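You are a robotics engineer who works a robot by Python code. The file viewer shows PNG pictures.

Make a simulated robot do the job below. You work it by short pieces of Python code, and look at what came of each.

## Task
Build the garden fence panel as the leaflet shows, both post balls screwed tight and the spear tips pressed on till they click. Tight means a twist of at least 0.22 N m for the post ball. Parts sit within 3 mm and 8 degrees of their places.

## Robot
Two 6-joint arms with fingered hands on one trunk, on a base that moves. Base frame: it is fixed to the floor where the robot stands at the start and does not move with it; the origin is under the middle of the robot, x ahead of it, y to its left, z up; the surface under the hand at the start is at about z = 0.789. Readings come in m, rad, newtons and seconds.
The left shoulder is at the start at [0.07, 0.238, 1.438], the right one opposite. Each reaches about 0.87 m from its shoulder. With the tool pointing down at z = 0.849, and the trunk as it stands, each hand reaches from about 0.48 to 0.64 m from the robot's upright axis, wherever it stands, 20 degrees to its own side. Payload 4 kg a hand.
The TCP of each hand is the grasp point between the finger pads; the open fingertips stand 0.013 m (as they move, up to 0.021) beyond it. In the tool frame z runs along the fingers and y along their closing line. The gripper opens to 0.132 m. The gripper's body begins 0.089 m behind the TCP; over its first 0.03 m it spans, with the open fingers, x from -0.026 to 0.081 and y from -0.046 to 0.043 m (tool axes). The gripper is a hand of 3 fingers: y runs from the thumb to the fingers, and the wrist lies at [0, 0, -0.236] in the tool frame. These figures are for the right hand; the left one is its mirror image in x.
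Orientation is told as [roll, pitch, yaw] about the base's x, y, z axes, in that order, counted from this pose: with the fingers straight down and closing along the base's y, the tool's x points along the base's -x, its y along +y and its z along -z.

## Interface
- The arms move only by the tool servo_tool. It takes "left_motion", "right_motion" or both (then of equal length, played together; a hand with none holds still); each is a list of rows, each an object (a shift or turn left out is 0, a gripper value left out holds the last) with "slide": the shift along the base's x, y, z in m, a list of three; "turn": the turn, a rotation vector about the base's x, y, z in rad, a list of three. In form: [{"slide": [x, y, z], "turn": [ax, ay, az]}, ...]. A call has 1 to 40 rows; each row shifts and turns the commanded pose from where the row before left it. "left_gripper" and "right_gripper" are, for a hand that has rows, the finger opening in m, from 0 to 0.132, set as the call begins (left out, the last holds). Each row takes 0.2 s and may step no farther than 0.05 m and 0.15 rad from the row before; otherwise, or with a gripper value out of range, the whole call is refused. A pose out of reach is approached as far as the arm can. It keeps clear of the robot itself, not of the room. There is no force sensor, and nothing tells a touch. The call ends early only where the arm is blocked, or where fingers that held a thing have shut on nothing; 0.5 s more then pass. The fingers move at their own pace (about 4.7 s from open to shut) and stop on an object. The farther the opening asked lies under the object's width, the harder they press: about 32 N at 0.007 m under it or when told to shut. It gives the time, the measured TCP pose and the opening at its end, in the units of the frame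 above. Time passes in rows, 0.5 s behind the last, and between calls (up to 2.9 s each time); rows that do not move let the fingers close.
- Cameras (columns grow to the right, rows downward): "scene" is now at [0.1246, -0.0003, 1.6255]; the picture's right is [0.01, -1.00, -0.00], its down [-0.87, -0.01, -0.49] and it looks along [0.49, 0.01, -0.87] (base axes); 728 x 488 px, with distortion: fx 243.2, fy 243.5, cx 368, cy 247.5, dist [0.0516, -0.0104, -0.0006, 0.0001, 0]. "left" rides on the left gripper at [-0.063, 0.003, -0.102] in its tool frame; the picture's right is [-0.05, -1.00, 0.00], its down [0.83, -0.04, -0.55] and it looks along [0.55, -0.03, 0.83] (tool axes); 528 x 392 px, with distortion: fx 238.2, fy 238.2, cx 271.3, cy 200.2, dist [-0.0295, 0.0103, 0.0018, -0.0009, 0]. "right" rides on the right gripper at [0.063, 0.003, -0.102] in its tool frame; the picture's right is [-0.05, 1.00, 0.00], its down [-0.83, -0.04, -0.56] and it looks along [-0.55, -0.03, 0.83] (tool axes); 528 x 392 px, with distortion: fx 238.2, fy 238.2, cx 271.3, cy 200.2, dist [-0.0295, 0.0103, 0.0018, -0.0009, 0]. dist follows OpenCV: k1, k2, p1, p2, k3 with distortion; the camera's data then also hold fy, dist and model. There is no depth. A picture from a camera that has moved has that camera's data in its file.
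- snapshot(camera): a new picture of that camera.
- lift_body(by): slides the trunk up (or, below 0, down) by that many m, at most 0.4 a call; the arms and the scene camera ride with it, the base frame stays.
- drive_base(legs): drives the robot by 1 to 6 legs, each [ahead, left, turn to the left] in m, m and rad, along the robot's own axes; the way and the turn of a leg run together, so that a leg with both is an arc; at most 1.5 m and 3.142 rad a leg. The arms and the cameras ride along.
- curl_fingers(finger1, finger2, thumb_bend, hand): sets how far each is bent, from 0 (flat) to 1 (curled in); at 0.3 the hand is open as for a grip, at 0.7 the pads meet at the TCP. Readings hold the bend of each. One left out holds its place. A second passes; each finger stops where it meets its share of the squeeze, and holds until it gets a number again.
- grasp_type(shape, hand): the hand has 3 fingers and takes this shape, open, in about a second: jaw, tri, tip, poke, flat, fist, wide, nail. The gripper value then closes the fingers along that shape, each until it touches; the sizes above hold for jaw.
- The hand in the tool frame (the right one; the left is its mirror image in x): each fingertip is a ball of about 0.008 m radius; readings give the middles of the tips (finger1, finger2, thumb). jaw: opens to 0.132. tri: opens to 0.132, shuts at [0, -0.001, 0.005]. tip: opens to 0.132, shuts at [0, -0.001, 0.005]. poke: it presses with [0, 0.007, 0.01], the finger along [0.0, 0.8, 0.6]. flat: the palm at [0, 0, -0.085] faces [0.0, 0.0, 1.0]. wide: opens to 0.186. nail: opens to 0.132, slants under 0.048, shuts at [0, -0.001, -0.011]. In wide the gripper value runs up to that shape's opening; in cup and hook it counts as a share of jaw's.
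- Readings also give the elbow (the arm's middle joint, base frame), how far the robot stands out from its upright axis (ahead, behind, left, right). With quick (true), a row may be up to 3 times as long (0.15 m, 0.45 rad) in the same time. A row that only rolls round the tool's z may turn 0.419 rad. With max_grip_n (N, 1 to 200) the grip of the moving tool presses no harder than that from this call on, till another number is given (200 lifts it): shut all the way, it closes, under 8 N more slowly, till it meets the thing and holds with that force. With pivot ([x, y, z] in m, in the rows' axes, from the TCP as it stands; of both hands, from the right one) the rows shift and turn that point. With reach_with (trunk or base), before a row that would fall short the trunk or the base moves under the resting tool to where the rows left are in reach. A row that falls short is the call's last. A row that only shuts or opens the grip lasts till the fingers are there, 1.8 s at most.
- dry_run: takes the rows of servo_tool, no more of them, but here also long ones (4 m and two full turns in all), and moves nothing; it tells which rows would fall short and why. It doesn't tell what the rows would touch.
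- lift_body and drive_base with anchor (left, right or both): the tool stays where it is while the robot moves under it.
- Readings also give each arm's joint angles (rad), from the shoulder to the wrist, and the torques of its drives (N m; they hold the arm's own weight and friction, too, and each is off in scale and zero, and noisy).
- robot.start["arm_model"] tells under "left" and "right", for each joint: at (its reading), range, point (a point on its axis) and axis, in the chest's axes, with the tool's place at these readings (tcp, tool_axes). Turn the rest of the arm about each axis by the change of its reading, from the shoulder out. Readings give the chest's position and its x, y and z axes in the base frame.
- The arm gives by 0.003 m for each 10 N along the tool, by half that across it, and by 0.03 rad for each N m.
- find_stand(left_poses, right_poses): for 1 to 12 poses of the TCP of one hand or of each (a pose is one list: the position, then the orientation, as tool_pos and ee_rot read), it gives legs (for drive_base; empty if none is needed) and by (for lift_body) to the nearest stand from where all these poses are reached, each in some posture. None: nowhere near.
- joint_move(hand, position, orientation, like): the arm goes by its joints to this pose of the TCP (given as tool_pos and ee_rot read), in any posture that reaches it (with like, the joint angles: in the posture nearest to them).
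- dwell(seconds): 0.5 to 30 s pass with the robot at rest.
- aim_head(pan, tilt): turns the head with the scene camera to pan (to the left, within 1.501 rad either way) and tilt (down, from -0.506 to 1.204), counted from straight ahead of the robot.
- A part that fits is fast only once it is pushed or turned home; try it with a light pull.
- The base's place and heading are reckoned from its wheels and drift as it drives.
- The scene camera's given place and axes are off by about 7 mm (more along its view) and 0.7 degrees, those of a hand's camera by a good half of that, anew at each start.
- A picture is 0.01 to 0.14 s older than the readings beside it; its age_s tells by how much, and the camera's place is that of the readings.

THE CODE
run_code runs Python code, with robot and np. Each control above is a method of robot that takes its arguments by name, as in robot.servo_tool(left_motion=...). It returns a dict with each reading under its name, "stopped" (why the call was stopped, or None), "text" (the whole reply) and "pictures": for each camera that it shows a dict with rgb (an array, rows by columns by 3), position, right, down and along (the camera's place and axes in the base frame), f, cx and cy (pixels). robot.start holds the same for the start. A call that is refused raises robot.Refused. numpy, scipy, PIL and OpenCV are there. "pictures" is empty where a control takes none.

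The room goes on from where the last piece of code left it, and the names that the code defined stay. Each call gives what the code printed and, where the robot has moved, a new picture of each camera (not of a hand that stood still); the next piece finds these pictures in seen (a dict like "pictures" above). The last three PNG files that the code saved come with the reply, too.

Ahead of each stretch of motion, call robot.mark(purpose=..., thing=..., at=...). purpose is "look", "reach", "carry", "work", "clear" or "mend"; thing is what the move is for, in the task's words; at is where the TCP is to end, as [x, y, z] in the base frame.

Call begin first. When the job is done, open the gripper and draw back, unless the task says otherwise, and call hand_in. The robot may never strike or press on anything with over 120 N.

Request:
begin()

```text
The code runs in /workdir/runs/start0.
t: 0.0
left_tool_pos: [0.6039, 0.1436, 1.0925]
left_ee_rot: [-0.001, 0.002, 0.001]
left_width: 0.132
left_shape: jaw
left_bend: [0.3, 0.3, 0.3]
left_fingertips: [[-0.013, 0.0742, 0.005], [0.012, 0.0743, 0.0054], [-0.0005, -0.0744, 0.0042]]
left_joint angles: [0.738, -0.213, 0.0, 1.262, -0.173, -2.004, 1.642]
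left_joint torques: [17.26, -1.4, -2.07, 8.43, 0.0, -0.04, 0.19]
left_elbow: [0.3032, 0.1712, 1.2299]
right_tool_pos: [0.4598, -0.3166, 1.0162]
right_ee_rot: [0.005, -0.004, -0.001]
right_width: 0.1321
right_shape: jaw
right_bend: [0.3, 0.3, 0.3]
right_fingertips: [[0.0125, 0.0731, 0.0051], [-0.0125, 0.0741, 0.0054], [0.0001, -0.0752, 0.0039]]
right_joint angles: [0.199, 0.295, 0.0, 1.831, 0.323, -2.012, -1.487]
right_joint torques: [8.84, 4.21, 0.67, 5.88, 0.1, 0.0, -0.01]
right_elbow: [0.1588, -0.3322, 1.1408]
trunk travel left (down, up): [-0.884, 0.056]
robot x, y, heading: [-0.0016, -0.0028, 0.001]
stands out: [0.691, 0.235, 0.302, 0.401]
chest position: [0.0039, -0.0008, 1.4379]
chest axes: [[1.0, 0.0, -0.0028], [0.0, 1.0, 0.0006], [0.0028, -0.0006, 1.0]]
head pan, tilt: [0.01, 1.058]
at 0 s; pictures: scene, right, left
```

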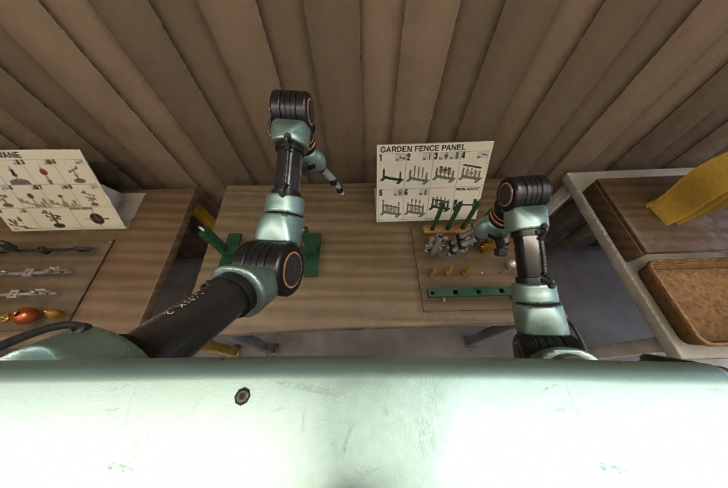

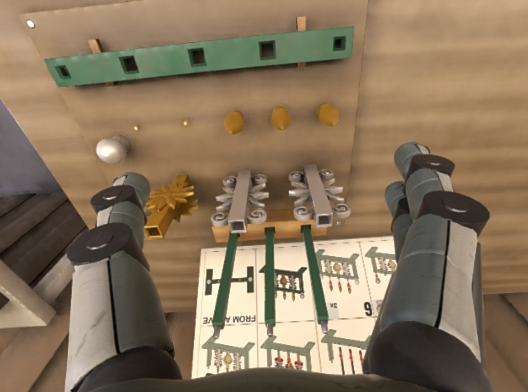

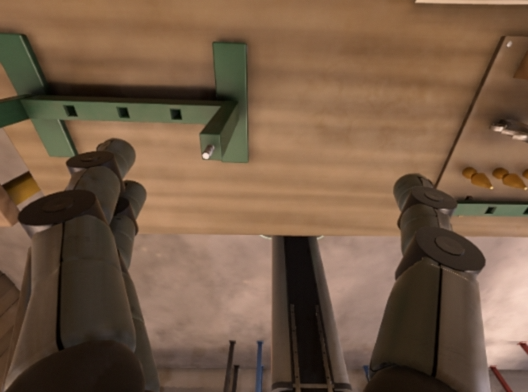

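```python
import numpy as np, cv2, os
from PIL import Image
print(os.getcwd())
print(robot.start.keys())
P=robot.start['pictures']
for k,v in P.items():
    print(k,{a:(b if a!='rgb' else b.shape) for a,b in v.items()})
def crop(img,x0,y0,x1,y1,s,name,rot=False):
    c=img[y0:y1,x0:x1]
    c=cv2.resize(c,None,fx=s,fy=s,interpolation=cv2.INTER_CUBIC)
    if rot: c=c[::-1,::-1]
    Image.fromarray(np.ascontiguousarray(c)).save(name)
crop(P['scene']['rgb'],365,130,525,240,8,'a.png')
crop(P['scene']['rgb'],400,180,540,320,7,'b.png')
crop(P['right']['rgb'],0,0,528,392,2.5,'c.png',True)
print(robot.start['arm_model'])
```

```text
/workdir/runs/start0
dict_keys(['stopped', 'text', 't', 'left_tool_pos', 'left_ee_rot', 'left_width', 'left_shape', 'left_bend', 'left_fingertips', 'left_joint angles', 'left_joint torques', 'left_elbow', 'right_tool_pos', 'right_ee_rot', 'right_width', 'right_shape', 'right_bend', 'right_fingertips', 'right_joint angles', 'right_joint torques', 'right_elbow', 'trunk travel left (down, up)', 'robot x, y, heading', 'stands out', 'chest position', 'chest axes', 'head pan, tilt', 'pictures', 'arm_model'])
scene {'position': array([ 1.2460e-01, -3.0000e-04,  1.6255e+00]), 'right': array([ 1.100e-02, -9.999e-01, -7.000e-04]), 'down': array([-0.8726, -0.0093, -0.4883]), 'along': array([ 0.4883,  0.006 , -0.8727]), 'f': 243.2, 'cx': 368.0, 'cy': 247.5, 'fy': 243.5, 'dist': array([ 0.0516, -0.0104, -0.0006,  0.0001,  0.    ]), 'model': 'radial', 'age_s': 0.02, 'rgb': (488, 728, 3)}
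right {'position': array([ 0.3971, -0.3133,  1.117 ]), 'right': array([0.0533, 0.9986, 0.0035]), 'down': array([ 0.8289, -0.0463,  0.5575]), 'along': array([ 0.5568, -0.0268, -0.8302]), 'f': 238.2, 'cx': 271.3, 'cy': 200.2, 'fy': 238.2, 'dist': array([-0.0295,  0.0103,  0.0018, -0.0009,  0.    ]), 'model': 'radial', 'age_s': 0.016, 'rgb': (392, 528, 3)}
left {'position': array([0.6667, 0.1457, 1.1959]), 'right': array([ 0.0526, -0.9986, -0.0014]), 'down': array([-0.8301, -0.0445,  0.5558]), 'along': array([-0.5551, -0.028 , -0.8313]), 'f': 238.2, 'cx': 271.3, 'cy': 200.2, 'fy': 238.2, 'dist': array([-0.0295,  0.0103,  0.0018, -0.0009,  0.    ]), 'model': 'radial', 'age_s': 0.024, 'rgb': (392, 528, 3)}
{'left': {'at': [0.7381, -0.21258, 0.0, 1.26117, -0.17314, -2.00311, 1.64183], 'range': [[-1.15192, 2.96706], [-0.40143, 2.56563], [0.0, 0.0], [0.03491, 2.51327], [-2.86234, 2.86234], [-2.00713, 2.00713], [-3.00197, 3.00197]], 'point': [[0.066, 0.1688, 0.0005], [0.066, 0.2386, 0.0005], [0.1294, 0.2182, -0.0689], [0.2995, 0.1708, -0.2105], [0.4028, 0.1583, -0.1945], [0.5967, 0.1446, -0.1037], [0.597, 0.1446, -0.1587]], 'axis': [[0.0, -1.0, 0.0006], [0.7379, 0.0004, 0.675], [0.0, 0.0, 0.0], [-0.1424, -0.9774, 0.1563], [-0.9038, 0.064, -0.4231], [-0.0708, -0.9975, 0.0003], [-0.0045, 0.0006, 1.0]], 'slides': [False, False, False, False, False, False, False], 'tcp': [0.5978, 0.1444, -0.34], 'tool_axes': [[-1.0, -0.0002, -0.0045], [-0.0002, 1.0, -0.0006], [0.0045, -0.0006, -1.0]]}, 'right': {'at': [0.19932, 0.29479, 0.0, 1.83102, 0.32271, -2.01167, -1.48737], 'range': [[-1.15192, 2.96706], [-0.40143, 2.56563], [0.0, 0.0], [0.03491, 2.51327], [-2.86234, 2.86234], [-2.00713, 2.00713], [-3.00197, 3.00197]], 'point': [[0.066, -0.167, 0.0007], [0.066, -0.2368, 0.0008], [0.0844, -0.2648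, -0.0893], [0.1568, -0.3301, -0.2936], [0.2605, -0.3309, -0.2753], [0.453, -0.3148, -0.182], [0.4535, -0.3148, -0.2369]], 'axis': [[0.0, -1.0, 0.0006], [-0.9797, -0.0001, -0.2007], [0.0, 0.0, 0.0], [-0.0583, -0.9567, 0.2852], [0.8973, 0.075, 0.435], [0.0835, -0.9965, -0.0004], [0.0092, 0.0012, -1.0]], 'slides': [False, False, False, False, False, False, False], 'tcp': [0.4552, -0.3145, -0.4183], 'tool_axes': [[-1.0, -0.0001, -0.0092], [-0.0001, 1.0, 0.0012], [0.0092, 0.0012, -1.0]]}}
at 0 s; pictures: a.png, b.png, c.png
```

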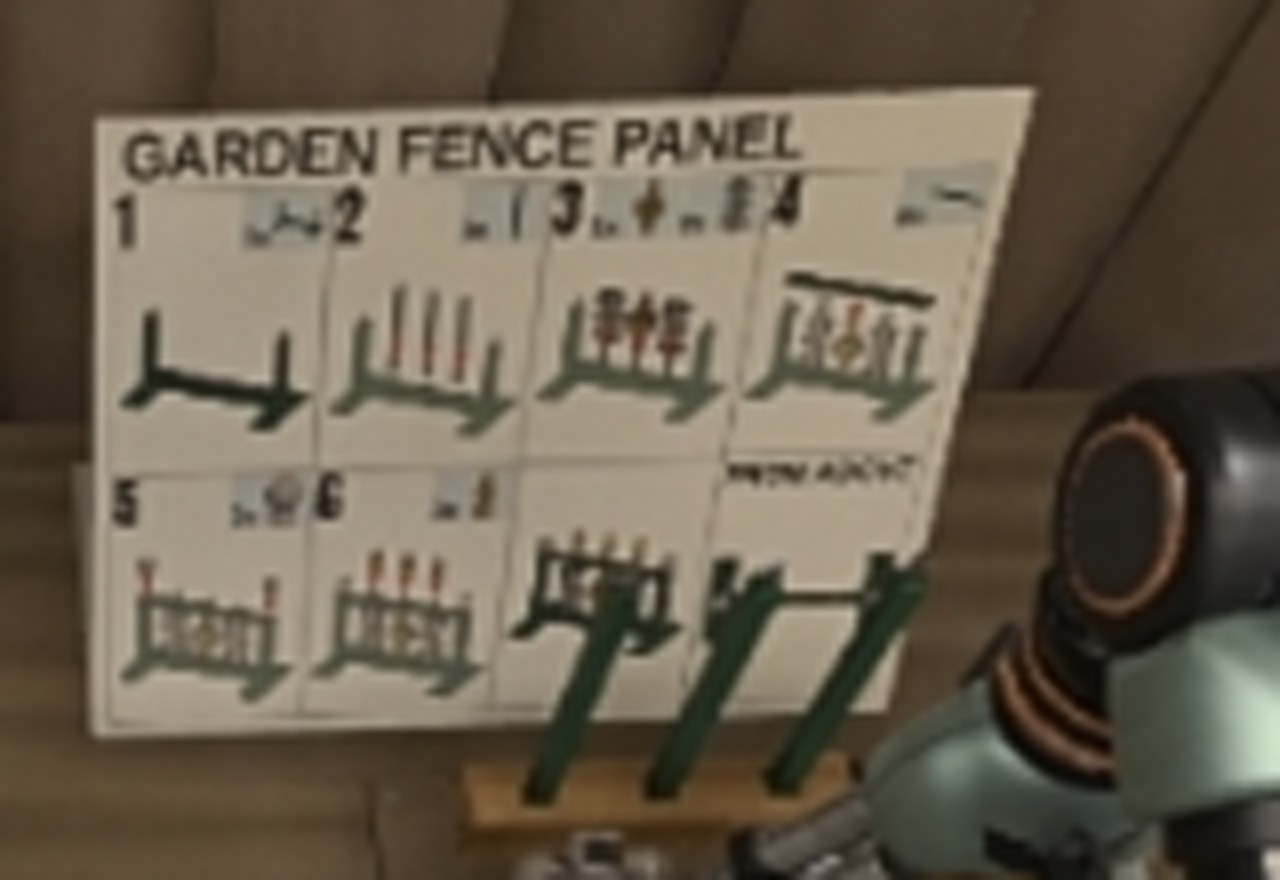

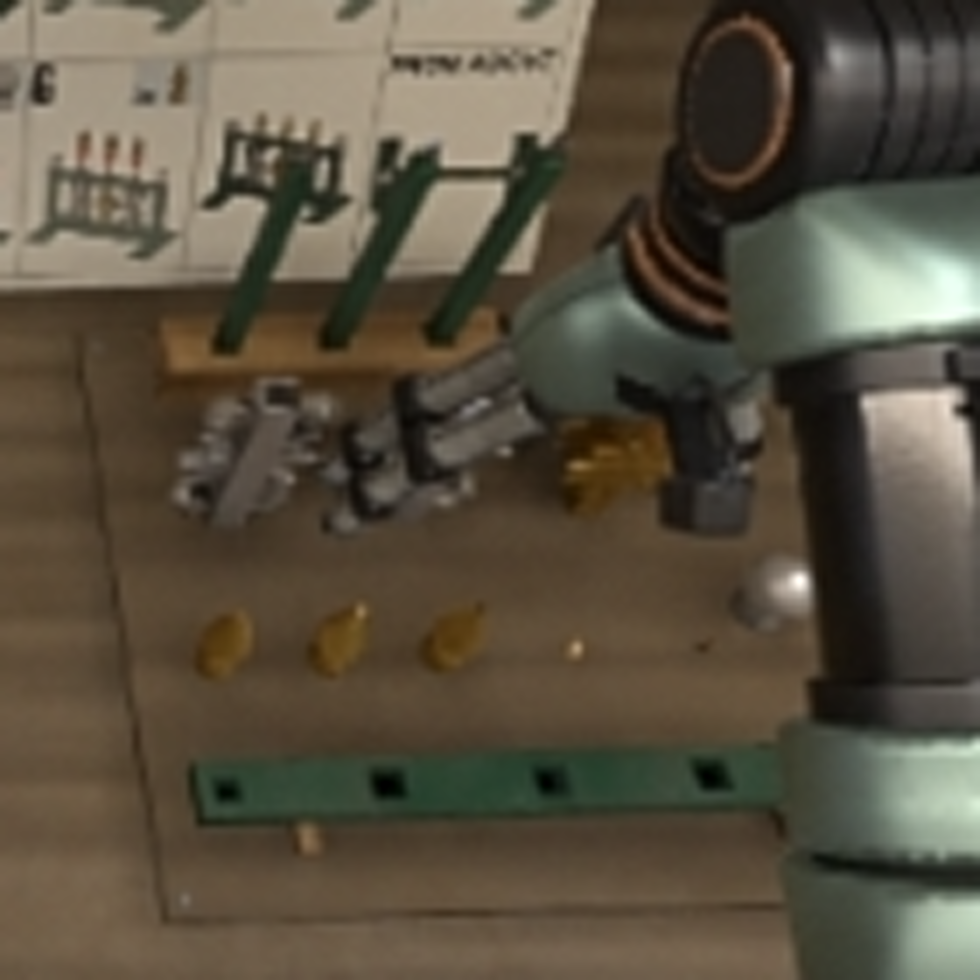

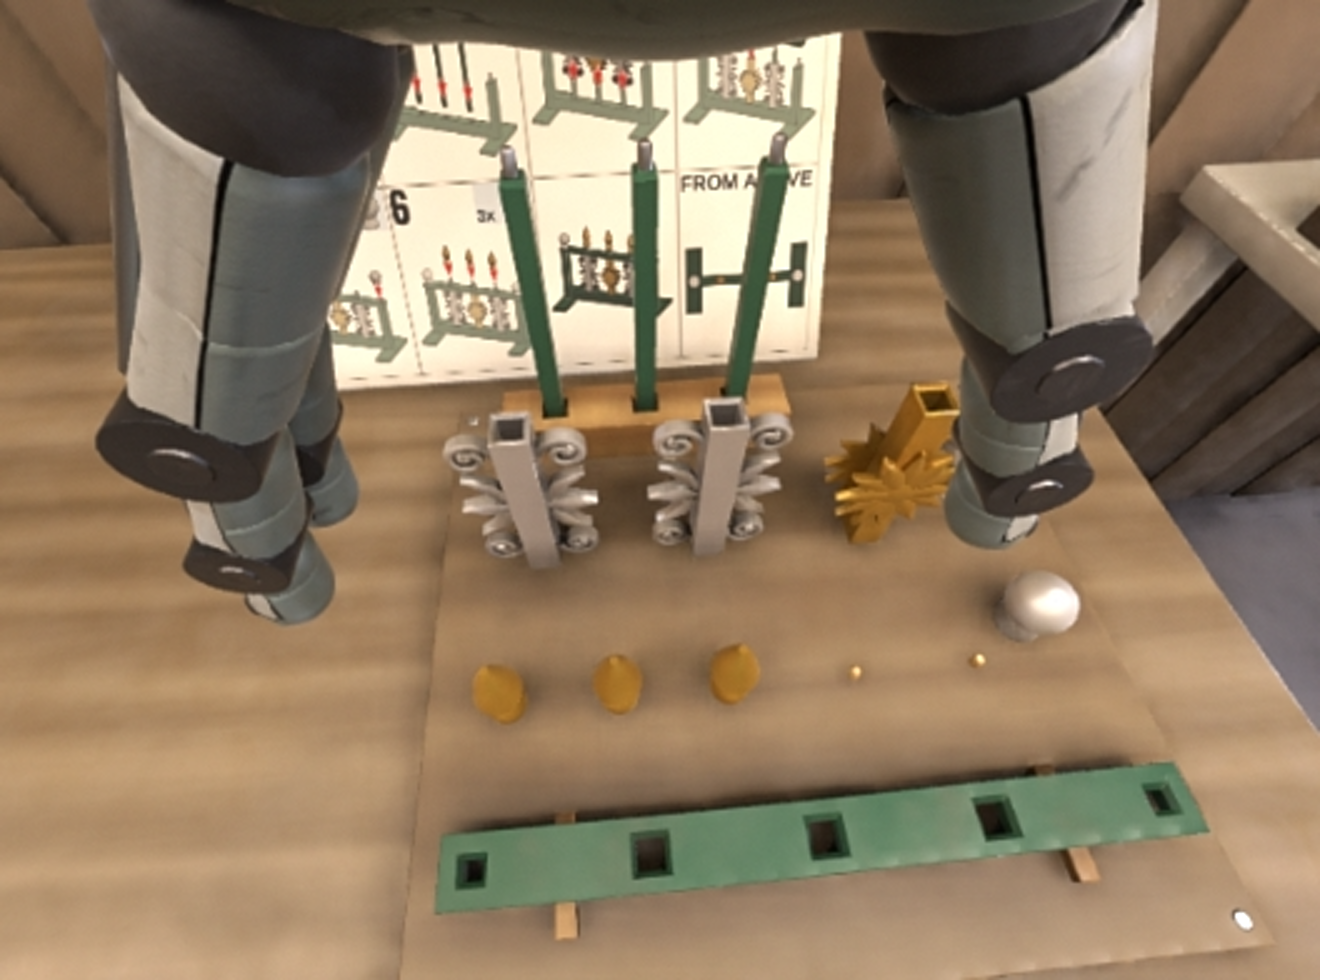

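```python
crop(P['scene']['rgb'],0,0,728,380,2.2,'a.png')
crop(P['left']['rgb'],0,0,528,392,2.5,'b.png')
crop(P['scene']['rgb'],170,170,370,340,6,'c.png')
```

```text
at 0 s; pictures: a.png, b.png, c.png
```

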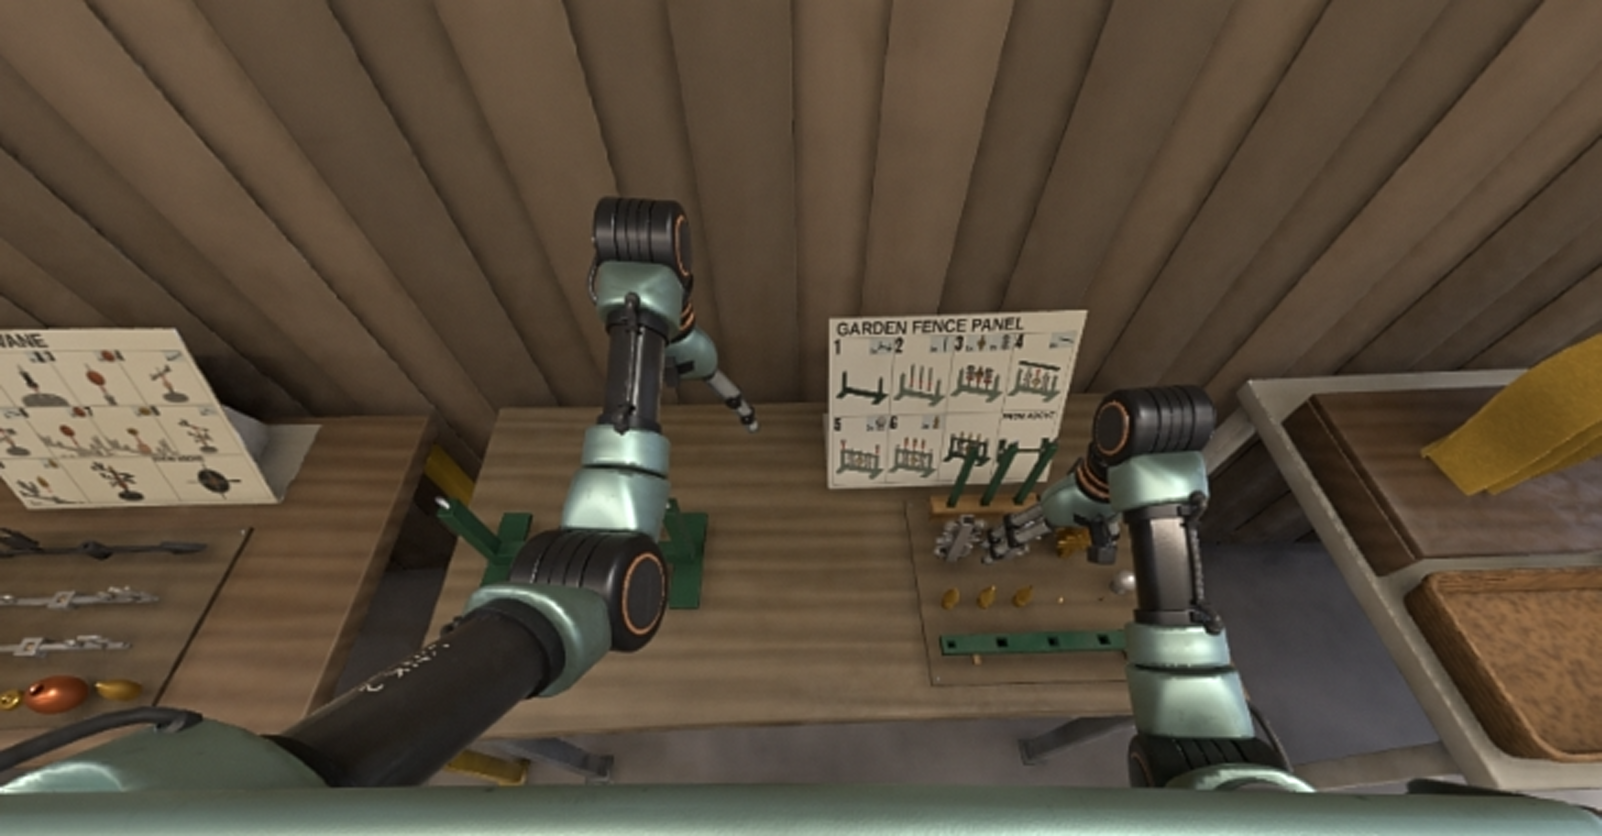

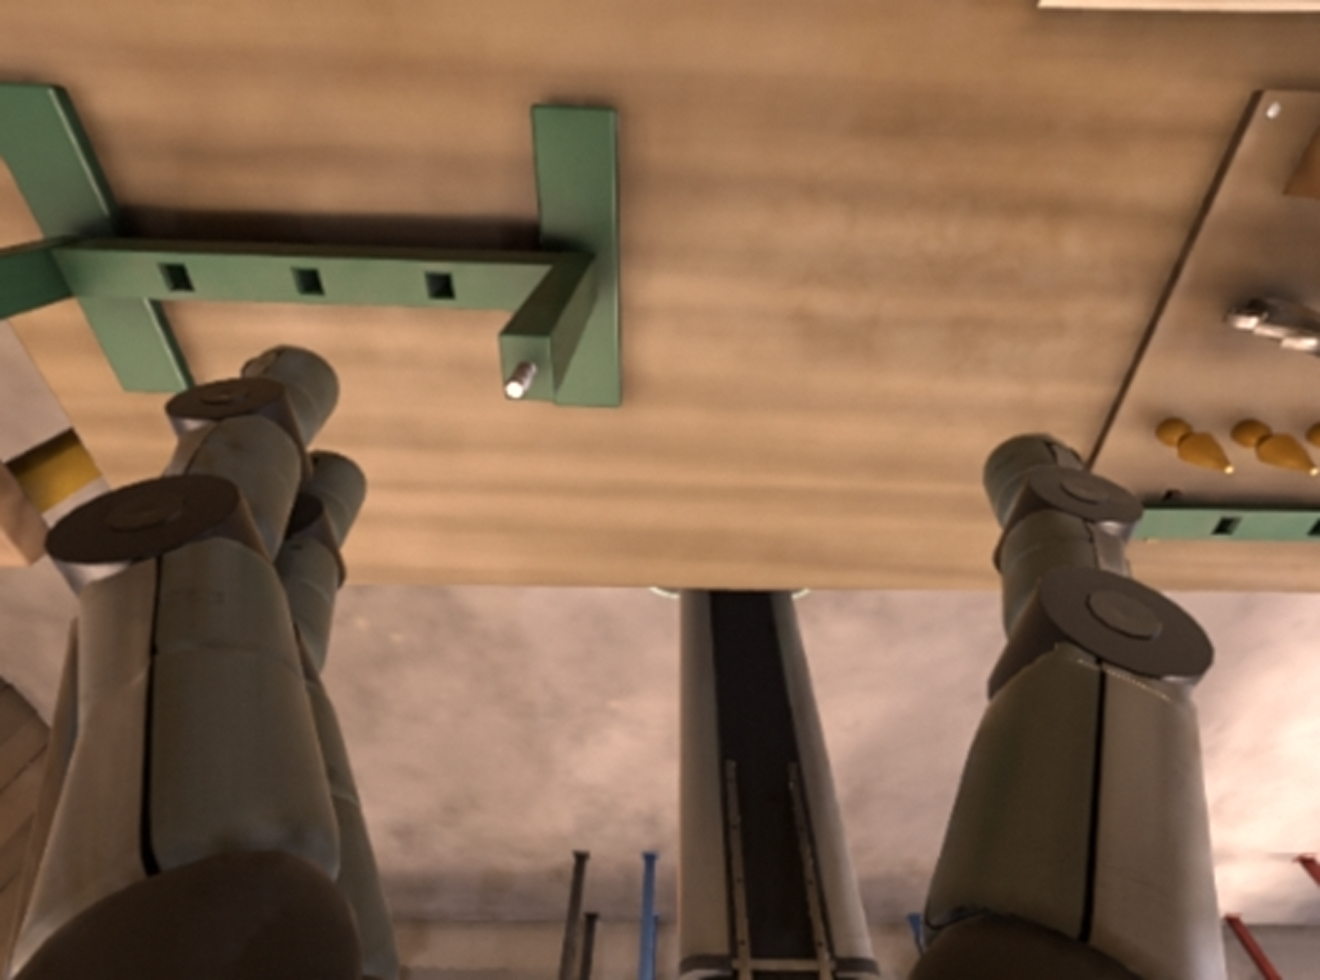

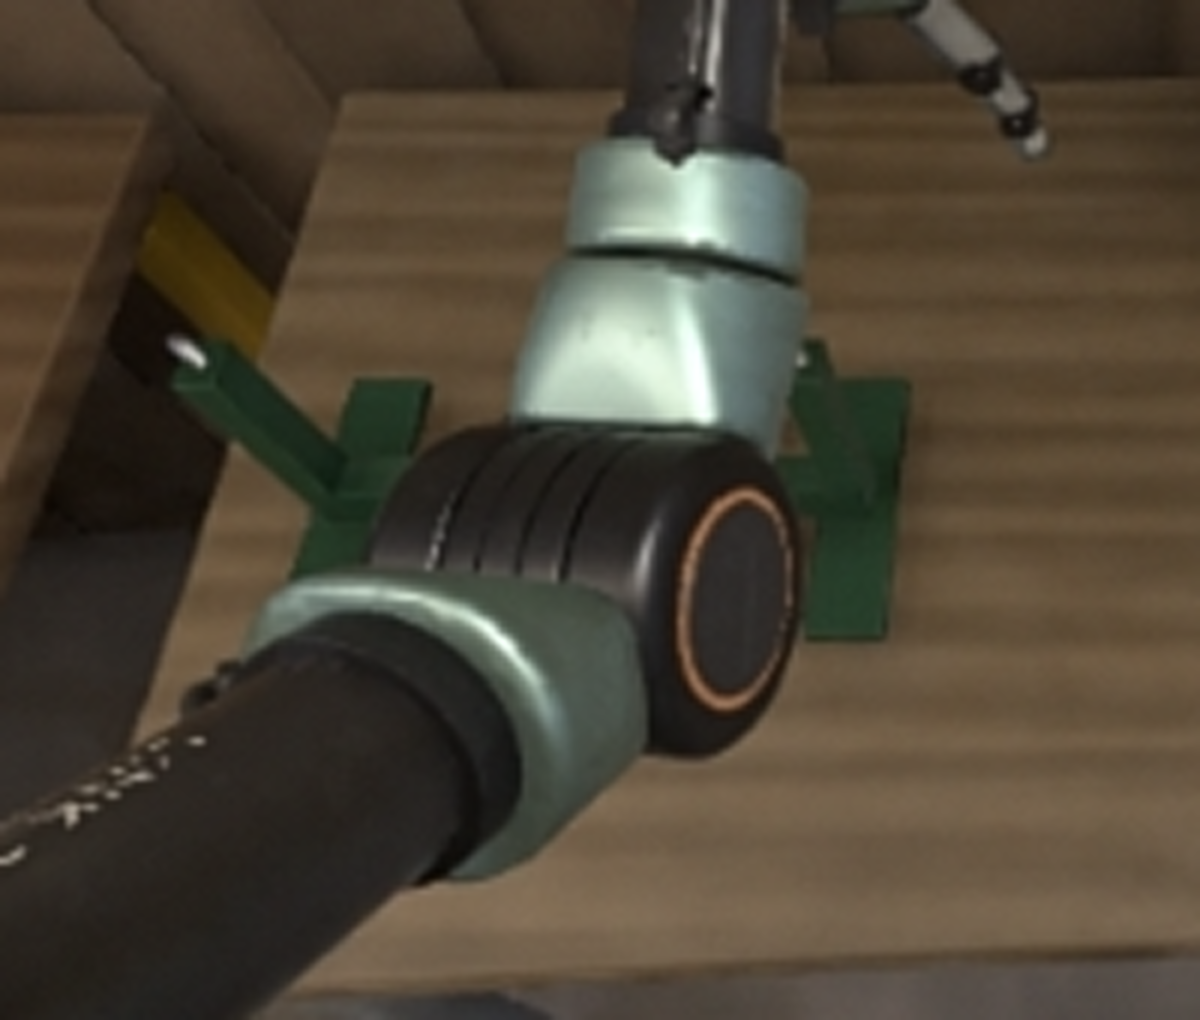

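```python
import pickle
from scipy.spatial.transform import Rotation as Rot
def K_of(c): return np.array([[c['f'],0,c['cx']],[0,c['fy'],c['cy']],[0,0,1.]])
def R_of(c):
    R=np.array([c['right'],c['down'],c['along']]).T
    u,s,vt=np.linalg.svd(R); return u@vt
def ray(c,u,v):
    p=cv2.undistortPoints(np.array([[[u,v]]],float),K_of(c),np.array(c['dist'],float))[0,0]
    d=R_of(c)@np.array([p[0],p[1],1.]); return np.array(c['position'],float),d/np.linalg.norm(d)
def onz(c,u,v,z):
    o,d=ray(c,u,v); return o+d*(z-o[2])/d[2]
def proj(c,X):
    X=np.atleast_2d(np.array(X,float)); R=R_of(c)
    Xc=(X-c['position'])@R
    p,_=cv2.projectPoints(Xc,np.zeros(3),np.zeros(3),K_of(c),np.array(c['dist'],float))
    return p[:,0,:]
def tri(obs):
    A=np.zeros((3,3));b=np.zeros(3)
    rs=[ray(c,u,v) for c,u,v in obs]
    for o,d in rs:
        M=np.eye(3)-np.outer(d,d);A+=M;b+=M@o
    X=np.linalg.solve(A,b)
    return X,[float(np.linalg.norm(np.cross(X-o,d))) for o,d in rs]
np.set_printoptions(precision=4,suppress=True,linewidth=160)
S0,R0,L0=P['scene'],P['right'],P['left']
def zoom(c,x0,y0,x1,y1,s,name,step=10,pts=None):
    img=c['rgb'] if isinstance(c,dict) else c
    z=cv2.resize(img[y0:y1,x0:x1],None,fx=s,fy=s,interpolation=cv2.INTER_CUBIC).copy()
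    for x in range((x0//step+1)*step,x1,step):
        X=int((x-x0+.5)*s); cv2.line(z,(X,0),(X,8),(255,255,0),1); cv2.putText(z,str(x),(X-12,22),0,0.4,(255,255,0),1)
    for y in range((y0//step+1)*step,y1,step):
        Y=int((y-y0+.5)*s); cv2.line(z,(0,Y),(8,Y),(255,255,0),1); cv2.putText(z,str(y),(10,Y+4),0,0.4,(255,255,0),1)
    if pts is not None:
        for p in pts:
            cv2.drawMarker(z,(int(round((p[0]-x0+.5)*s)),int(round((p[1]-y0+.5)*s))),(255,0,255),cv2.MARKER_CROSS,9,1)
    Image.fromarray(z).save(name)
def rr(u,v): return (528-0.5-u/2.5, 392-0.5-v/2.5)   # from rotated 2.5x
def ss(u,v,x0,y0,s): return (x0+u/s-0.5,y0+v/s-0.5)
# rail holes
for nm,r,s in [('h1',(472,871),(228,790)),('h2',(651,853),(388,785)),('h3',(826,836),(550,780)),('h4',(996,818),(712,775)),
   ('tip1',(487,668),(243,612)),('tip2',(617,657),(361,607)),('tip3',(741,647),(483,605)),('dot1',(855,672),(575,649)),('dot2',(978,660),(705,645)),
   ('ball',(1040,603),(785,590)),('scroll1 top',(510,428),(278,398)),('bar1 base',(555,410),(228,345)),('bar2 base',(646,404),(335,342)),('bar3 base',(735,396),(440,338)),('trayrivet',(474,421),(97,345))]:
    print(nm,*tri([(R0,*rr(*r)),(S0,*ss(*s,400,180,7))]))
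print('post R',*tri([(L0,*ss(514,388,0,0,2.5)),(S0,*ss(797,347,170,170,6))]))
print('foot corner',*tri([(L0,*ss(614,108,0,0,2.5)),(S0,*ss(909,380,170,170,6))]))
print('foot corner',*tri([(L0,*ss(619,405,0,0,2.5)),(S0,*ss(886,638,170,170,6))]))
print('tip1',*tri([(L0,*ss(1230,470,0,0,2.5)),(R0,*rr(487,668))]))
print('rivet',*tri([(L0,*ss(1272,109,0,0,2.5)),(R0,*rr(474,421))]))
for z in (0.82,0.83):
  for p in [(176,277),(308,281),(440,286)]: print(onz(L0,*ss(*p,0,0,2.5),z))
zoom(R0,180,230,410,392,6,'a.png')
zoom(R0,80,90,250,260,6,'b.png')
```

```text
h1 [ 0.4074 -0.2289  0.7856] [0.007087429183718254, 0.007087429183718375]
h2 [ 0.4108 -0.3117  0.7872] [0.008433319466084251, 0.00843331946608424]
h3 [ 0.411  -0.3886  0.8041] [0.009416530935573904, 0.009416530935573866]
h4 [ 0.4081 -0.4507  0.8365] [0.00839748669870194, 0.008397486698701755]
tip1 [ 0.4936 -0.2375  0.8155] [0.005443797098419674, 0.005443797098419878]
tip2 [ 0.4998 -0.3025  0.8073] [0.006946633915877386, 0.0069466339158772315]
tip3 [ 0.5011 -0.3666  0.8087] [0.007627741040075016, 0.007627741040074931]
dot1 [ 0.4906 -0.4279  0.7814] [0.01047798896043892, 0.010477988960438632]
dot2 [ 0.4616 -0.4455  0.8714] [0.009153912438962186, 0.009153912438962094]
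ball [ 0.4608 -0.443   0.9344] [0.0032925801135341957, 0.0032925801135343675]
scroll1 top [ 0.5972 -0.2538  0.8704] [0.0009379998649939981, 0.0009379998649940654]
bar1 base [ 0.6969 -0.2626  0.7687] [0.000133155654698042, 0.00013315565469775966]
bar2 base [ 0.7106 -0.3327  0.7539] [0.001149107282747962, 0.0011491072827478567]
bar3 base [ 0.73   -0.408   0.7336] [0.003826884657304309, 0.0038268846573045055]
trayrivet [ 0.7175 -0.1912  0.7361] [0.0003187329337661261, 0.00031873293376608915]
post R [0.5654 0.2136 0.9662] [0.004290121318679792, 0.004290121318679826]
foot corner [0.6638 0.1916 0.7831] [0.007363903233171132, 0.007363903233171126]
foot corner [0.4744 0.1876 0.782 ] [0.005705079175755741, 0.005705079175755768]
tip1 [ 0.4798 -0.247   0.8452] [0.0007008078179951903, 0.0007008078179951419]
rivet [ 0.6864 -0.205   0.7763] [0.0027214972114212622, 0.0027214972114211057]
[0.566  0.4509 0.82  ]
[0.567  0.3697 0.82  ]
[0.5676 0.2886 0.82  ]
[0.5686 0.4428 0.83  ]
[0.5697 0.3637 0.83  ]
[0.5702 0.2848 0.83  ]
at 0 s; pictures: a.png, b.png
```

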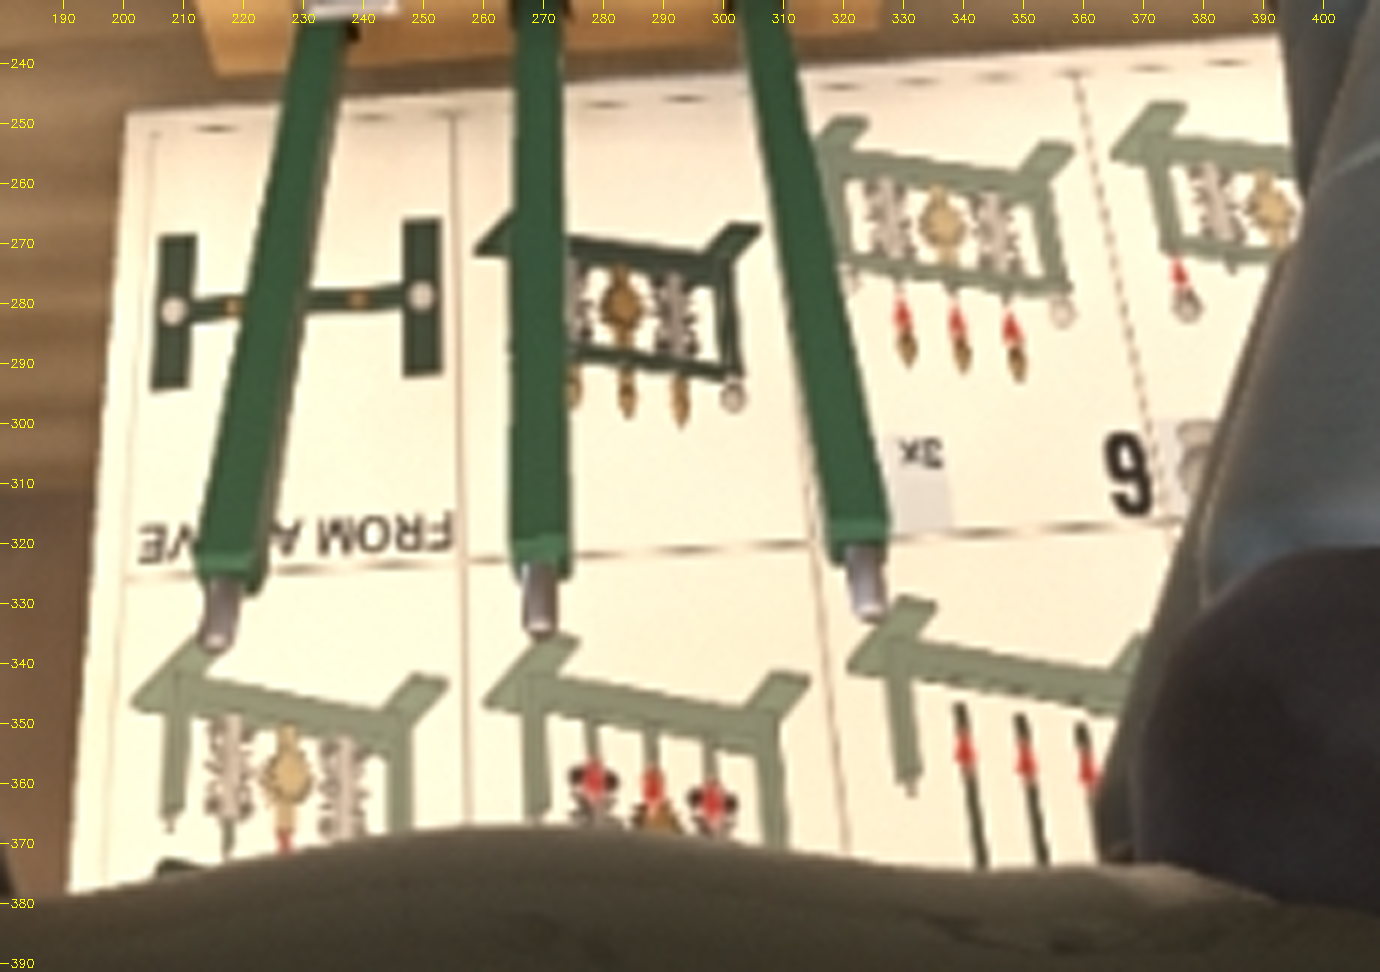

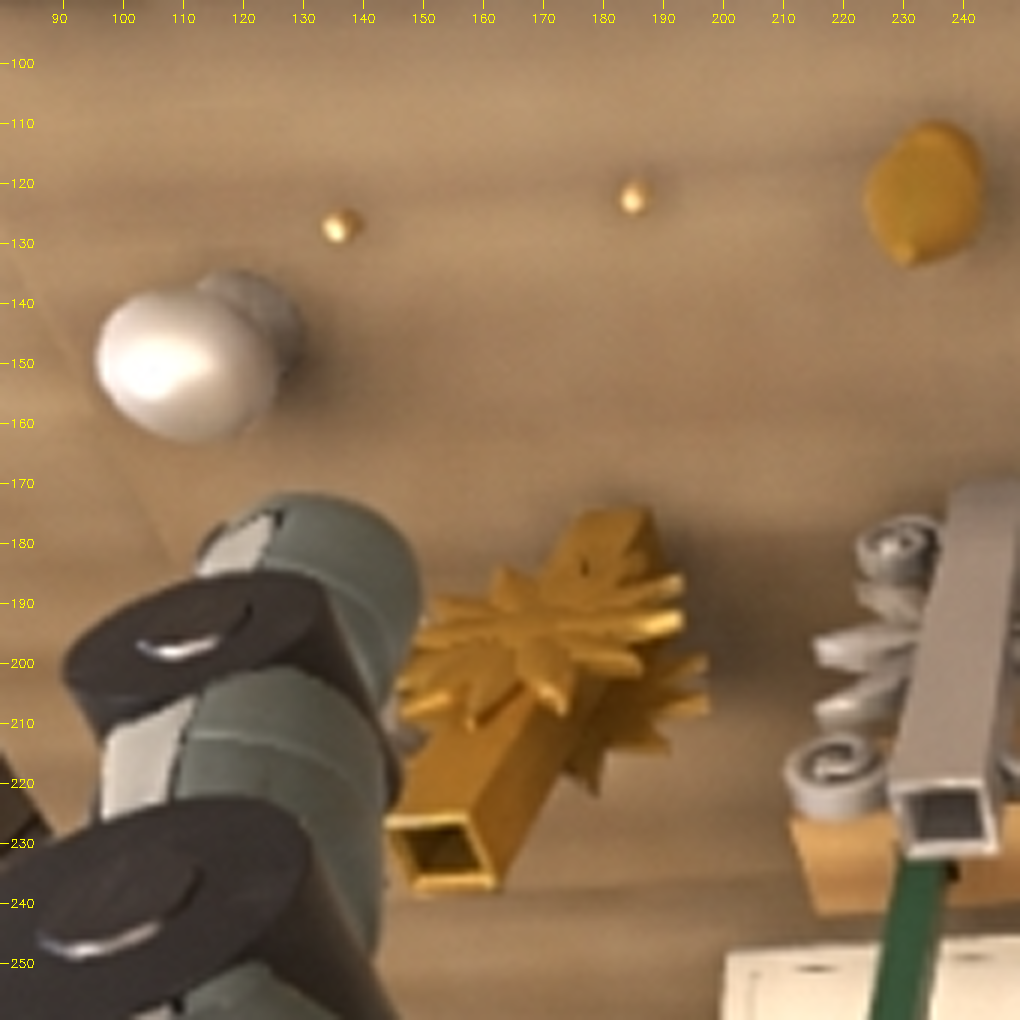

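```python
AM=robot.start['arm_model']
def fk_chest(h,q,allpts=False):
    m=AM[h]; R=np.eye(3); t=np.zeros(3); pts=[]
    for i in range(7):
        a=np.array(m['axis'][i],float); p=np.array(m['point'][i],float)
        pts.append(R@p+t)
        n=np.linalg.norm(a)
        if n<1e-6: continue
        Ri=Rot.from_rotvec(a/n*(q[i]-m['at'][i])).as_matrix()
        t=R@(p-Ri@p)+t; R=R@Ri
    T=np.array(m['tool_axes'],float).T
    if allpts: return R@np.array(m['tcp'])+t,R@T,np.array(pts)
    return R@np.array(m['tcp'])+t,R@T
from scipy.optimize import least_squares
R00=np.diag([-1.,1,-1])
def Rtool(rpy): return Rot.from_euler('xyz',rpy).as_matrix()@R00
def rpy_of(R): return Rot.from_matrix(R@R00.T).as_euler('xyz')
def ik(h,p,R,q0):
    idx=[0,1,3,4,5,6]; rg=np.array(AM[h]['range'])[idx]
    def f(x):
        q=np.zeros(7);q[idx]=x
        pp,RR=fk_chest(h,q)
        return np.r_[pp-p,0.2*Rot.from_matrix(RR@R.T).as_rotvec()]
    x0=np.clip(np.array(q0)[idx],rg[:,0]+1e-4,rg[:,1]-1e-4)
    s=least_squares(f,x0,bounds=(rg[:,0],rg[:,1]))
    q=np.zeros(7);q[idx]=s.x
    return q,np.linalg.norm(s.fun)
def vert(c,base,top,zb):
    B=onz(c,*base,zb); o,d=ray(c,*top)
    s=((B-o)[:2]@d[:2])/(d[:2]@d[:2]); return B,o+s*d
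print('scroll1',vert(R0,rr(545,567),rr(510,446),0.792))
print('scroll2',vert(R0,rr(708,556),rr(725,431),0.792))
print('rosette',vert(R0,(183,174),(151,226),0.792))
print('holder',vert(R0,rr(640,457),rr(640,424),0.792))
for zb in (0.812,0.817):
  print('bar',vert(R0,rr(646,408),(269.5,318.5),zb))
  print('stud',vert(R0,rr(646,404),(269.7,333.5),zb))
print('ball base',onz(R0,120,144,0.792))
print('dots',onz(R0,186,122,0.792),onz(R0,137,127,0.792))
for p in [(472,871),(651,853),(826,836),(996,818),(1161,800)]: print('rail',onz(R0,*rr(*p),0.815))
print('tips',[onz(R0,*rr(*p),0.80) for p in [(506,702),(618,695),(730,685)]])
zoom(R0,200,150,370,250,8,'a.png')
zoom(L0,0,20,270,180,5,'b.png')
zoom(L0,440,100,528,230,9,'c.png')
```

```text
scroll1 (array([ 0.5543, -0.2632,  0.792 ]), array([ 0.5547, -0.2645,  0.9117]))
scroll2 (array([ 0.5562, -0.3615,  0.792 ]), array([ 0.5572, -0.3581,  0.9123]))
rosette (array([ 0.5591, -0.4564,  0.792 ]), array([ 0.5602, -0.4551,  0.914 ]))
holder (array([ 0.6323, -0.3244,  0.792 ]), array([ 0.6323, -0.3245,  0.8271]))
bar (array([ 0.6581, -0.3298,  0.812 ]), array([ 0.6581, -0.3287,  0.9684]))
stud (array([ 0.6616, -0.3301,  0.812 ]), array([ 0.6617, -0.3286,  0.9834]))
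bar (array([ 0.6538, -0.3296,  0.817 ]), array([ 0.6539, -0.3285,  0.9708]))
stud (array([ 0.6572, -0.3298,  0.817 ]), array([ 0.6573, -0.3284,  0.9856]))
ball base [ 0.5061 -0.5343  0.792 ]
dots [ 0.4813 -0.4321  0.792 ] [ 0.4838 -0.5011  0.792 ]
rail [ 0.4011 -0.2401  0.815 ]
rail [ 0.404  -0.3171  0.815 ]
rail [ 0.406  -0.3941  0.815 ]
rail [ 0.4082 -0.4714  0.815 ]
rail [ 0.4104 -0.549   0.815 ]
tips [array([ 0.4748, -0.2469,  0.8   ]), array([ 0.4754, -0.3047,  0.8   ]), array([ 0.4773, -0.3632,  0.8   ])]
at 0 s; pictures: a.png, b.png, c.png
```

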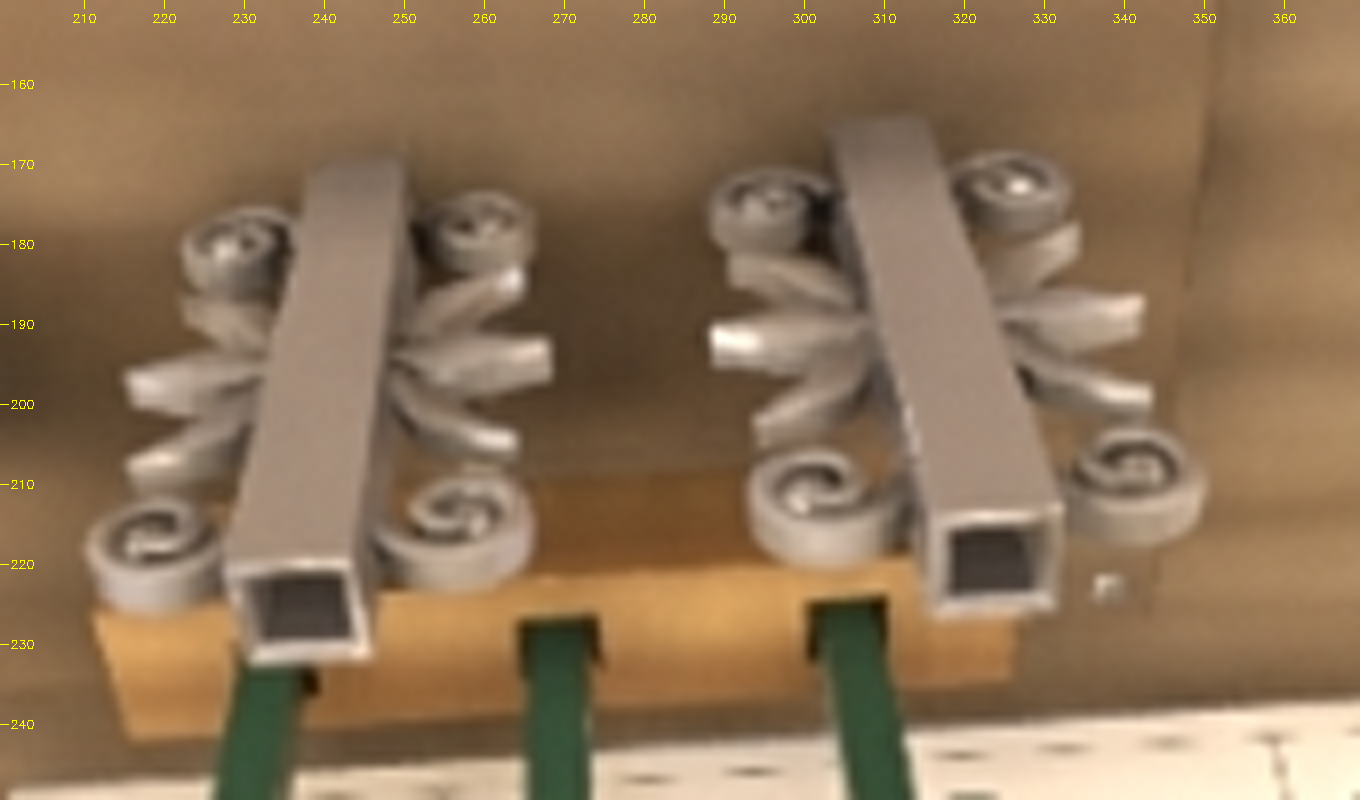

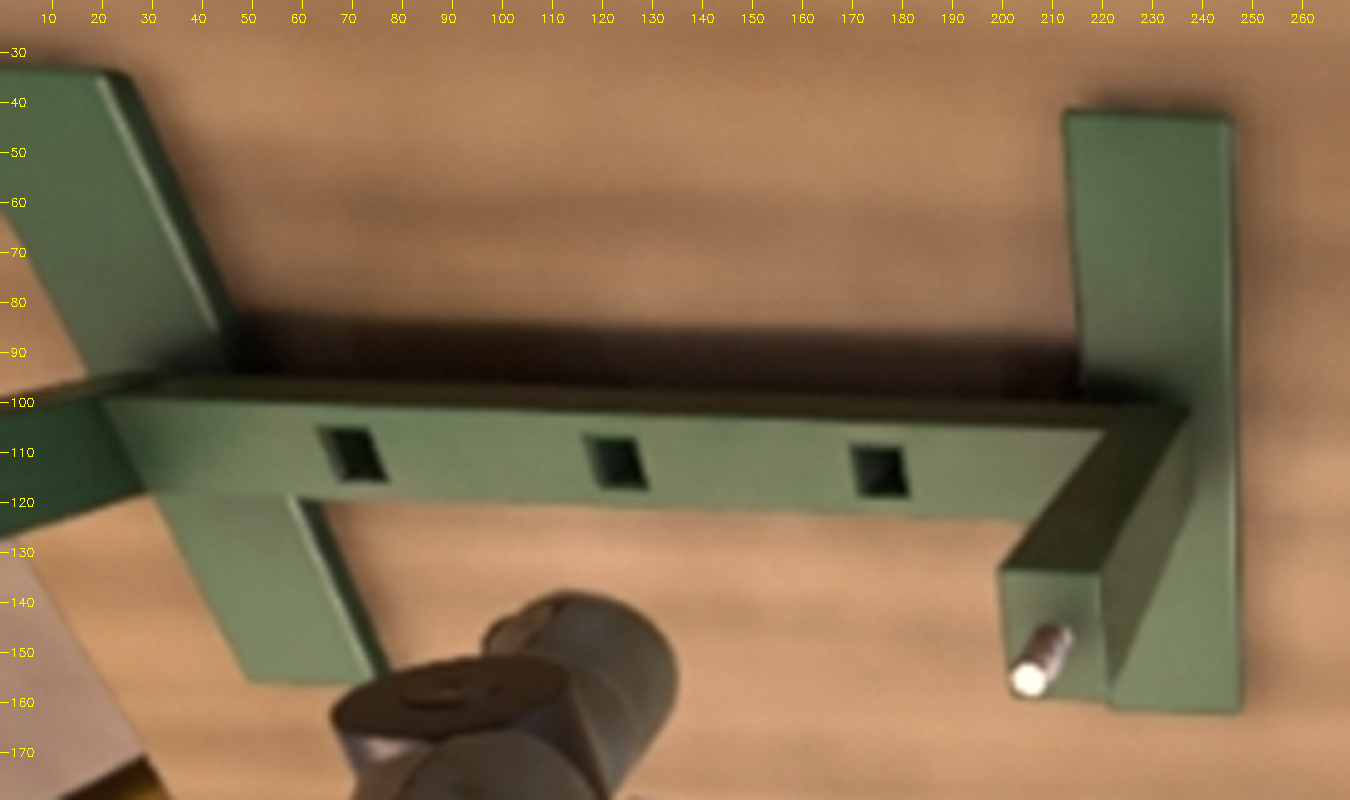

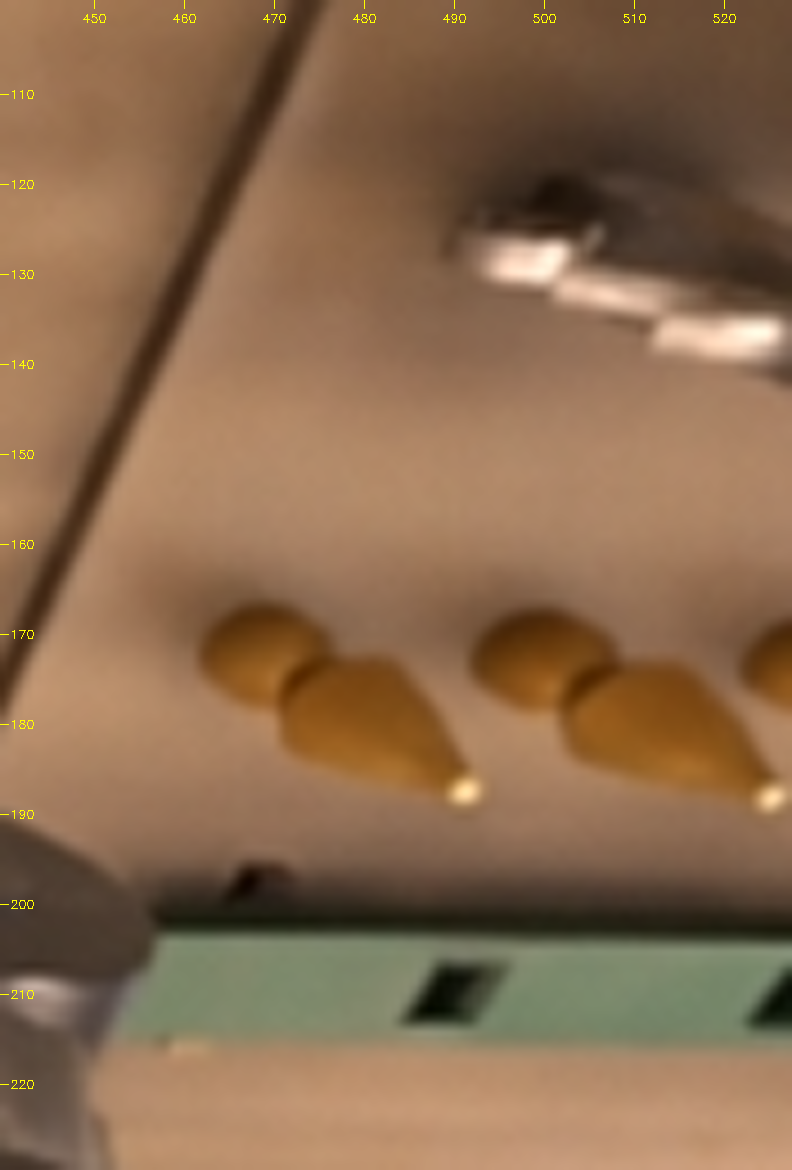

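```python
for z in (0.83,0.835,0.84):
  H=[onz(L0,*p,z) for p in [(70,110.3),(122.7,112),(175.5,113.7)]]; print(z,H,np.linalg.norm(H[0]-H[2])/2)
print('post',vert(L0,(220.5,105.5),(199.5,133.5),0.837))
print('post top',[onz(L0,*p,0.965) for p in [(199.5,133.5),(219.5,134),(221,160),(201.5,159)]])
print('stud',vert(L0,(210.3,147.3),(205.3,155.3),0.965))
print('foot',[onz(L0,*p,0.799) for p in [(212.5,42),(245.5,43.5),(247.5,162),(221,161),(49,156),(75,156),(20,35)]])
print('table edge',onz(L0,140,234,0.789),onz(L0,390,236,0.789),onz(S0,226,186,0.789),onz(S0,370,184,0.789))
print('leaflet',onz(R0,200.5,248.5,0.792),onz(R0,392,235.5,0.792))
def Rh(pitch,yaw=0):  # level tool, camera on top, pitched down by pitch
    R=np.array([[0,0,1],[0,-1,0],[1,0,0.]]).T
    return Rot.from_euler('yz',[pitch,yaw]).as_matrix()@R
def Rv(yaw): return Rtool([0,0,yaw])
qr=robot.start['right_joint angles']
for y in (-0.05,-0.12,-0.2,-0.3,-0.45,-0.55):
  row=[]
  for x in (0.4,0.45,0.5,0.55,0.6,0.65):
    ok=[z for z in np.arange(0.76,1.25,0.02) if ik('right',np.array([x,y,z-1.435]),Rv(-np.pi/2),qr)[1]<1e-4]
    row.append('%.2f-%.2f'%(min(ok),max(ok)) if ok else '   --    ')
  print(y,row)
```

```text
0.83 [array([0.5686, 0.4426, 0.83  ]), array([0.5695, 0.3638, 0.83  ]), array([0.5705, 0.2847, 0.83  ])] 0.07895358610105192
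0.835 [array([0.57  , 0.4386, 0.835 ]), array([0.5709, 0.3608, 0.835 ]), array([0.5718, 0.2828, 0.835 ])] 0.07787469041779078
0.84 [array([0.5713, 0.4345, 0.84  ]), array([0.5722, 0.3578, 0.84  ]), array([0.5732, 0.2809, 0.84  ])] 0.07679579473452963
post (array([0.5871, 0.2152, 0.837 ]), array([0.5862, 0.2142, 0.9601]))
post top [array([0.5879, 0.2128, 0.965 ]), array([0.5883, 0.1931, 0.965 ]), array([0.5604, 0.1933, 0.965 ]), array([0.5606, 0.2137, 0.965 ])]
stud (array([0.574 , 0.2034, 0.965 ]), array([0.5741, 0.2036, 0.9858]))
foot [array([0.6641, 0.2285, 0.799 ]), array([0.6645, 0.1823, 0.799 ]), array([0.4826, 0.1798, 0.799 ]), array([0.4821, 0.2277, 0.799 ]), array([0.4772, 0.5393, 0.799 ]), array([0.4794, 0.4916, 0.799 ]), array([0.6599, 0.495 , 0.799 ])]
table edge [0.2863 0.4271 0.789 ] [ 0.311  -0.1461  0.789 ] [0.9019 0.6471 0.789 ] [ 0.9266 -0.0001  0.789 ]
leaflet [ 0.7181 -0.4643  0.792 ] [ 0.7056 -0.1055  0.792 ]
-0.05 ['0.76-0.78', '0.76-0.82', '0.78-0.88', '0.84-0.96', '0.92-1.12', '1.02-1.22']
-0.12 ['0.76-0.90', '0.76-0.98', '0.76-1.02', '0.80-1.06', '0.88-1.10', '0.98-1.18']
-0.2 ['0.76-0.98', '0.76-0.98', '0.76-1.00', '0.80-1.04', '0.86-1.08', '0.96-1.14']
-0.3 ['0.76-1.00', '0.76-1.00', '0.76-1.02', '0.80-1.04', '0.86-1.08', '0.96-1.16']
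-0.45 ['0.76-1.24', '0.76-1.12', '0.80-1.08', '0.86-1.10', '0.94-1.14', '1.06-1.24']
-0.55 ['0.76-1.10', '0.80-1.18', '0.86-1.14', '0.94-1.16', '1.06-1.24', '   --    ']
at 0 s; pictures: none, as the robot has not moved
```

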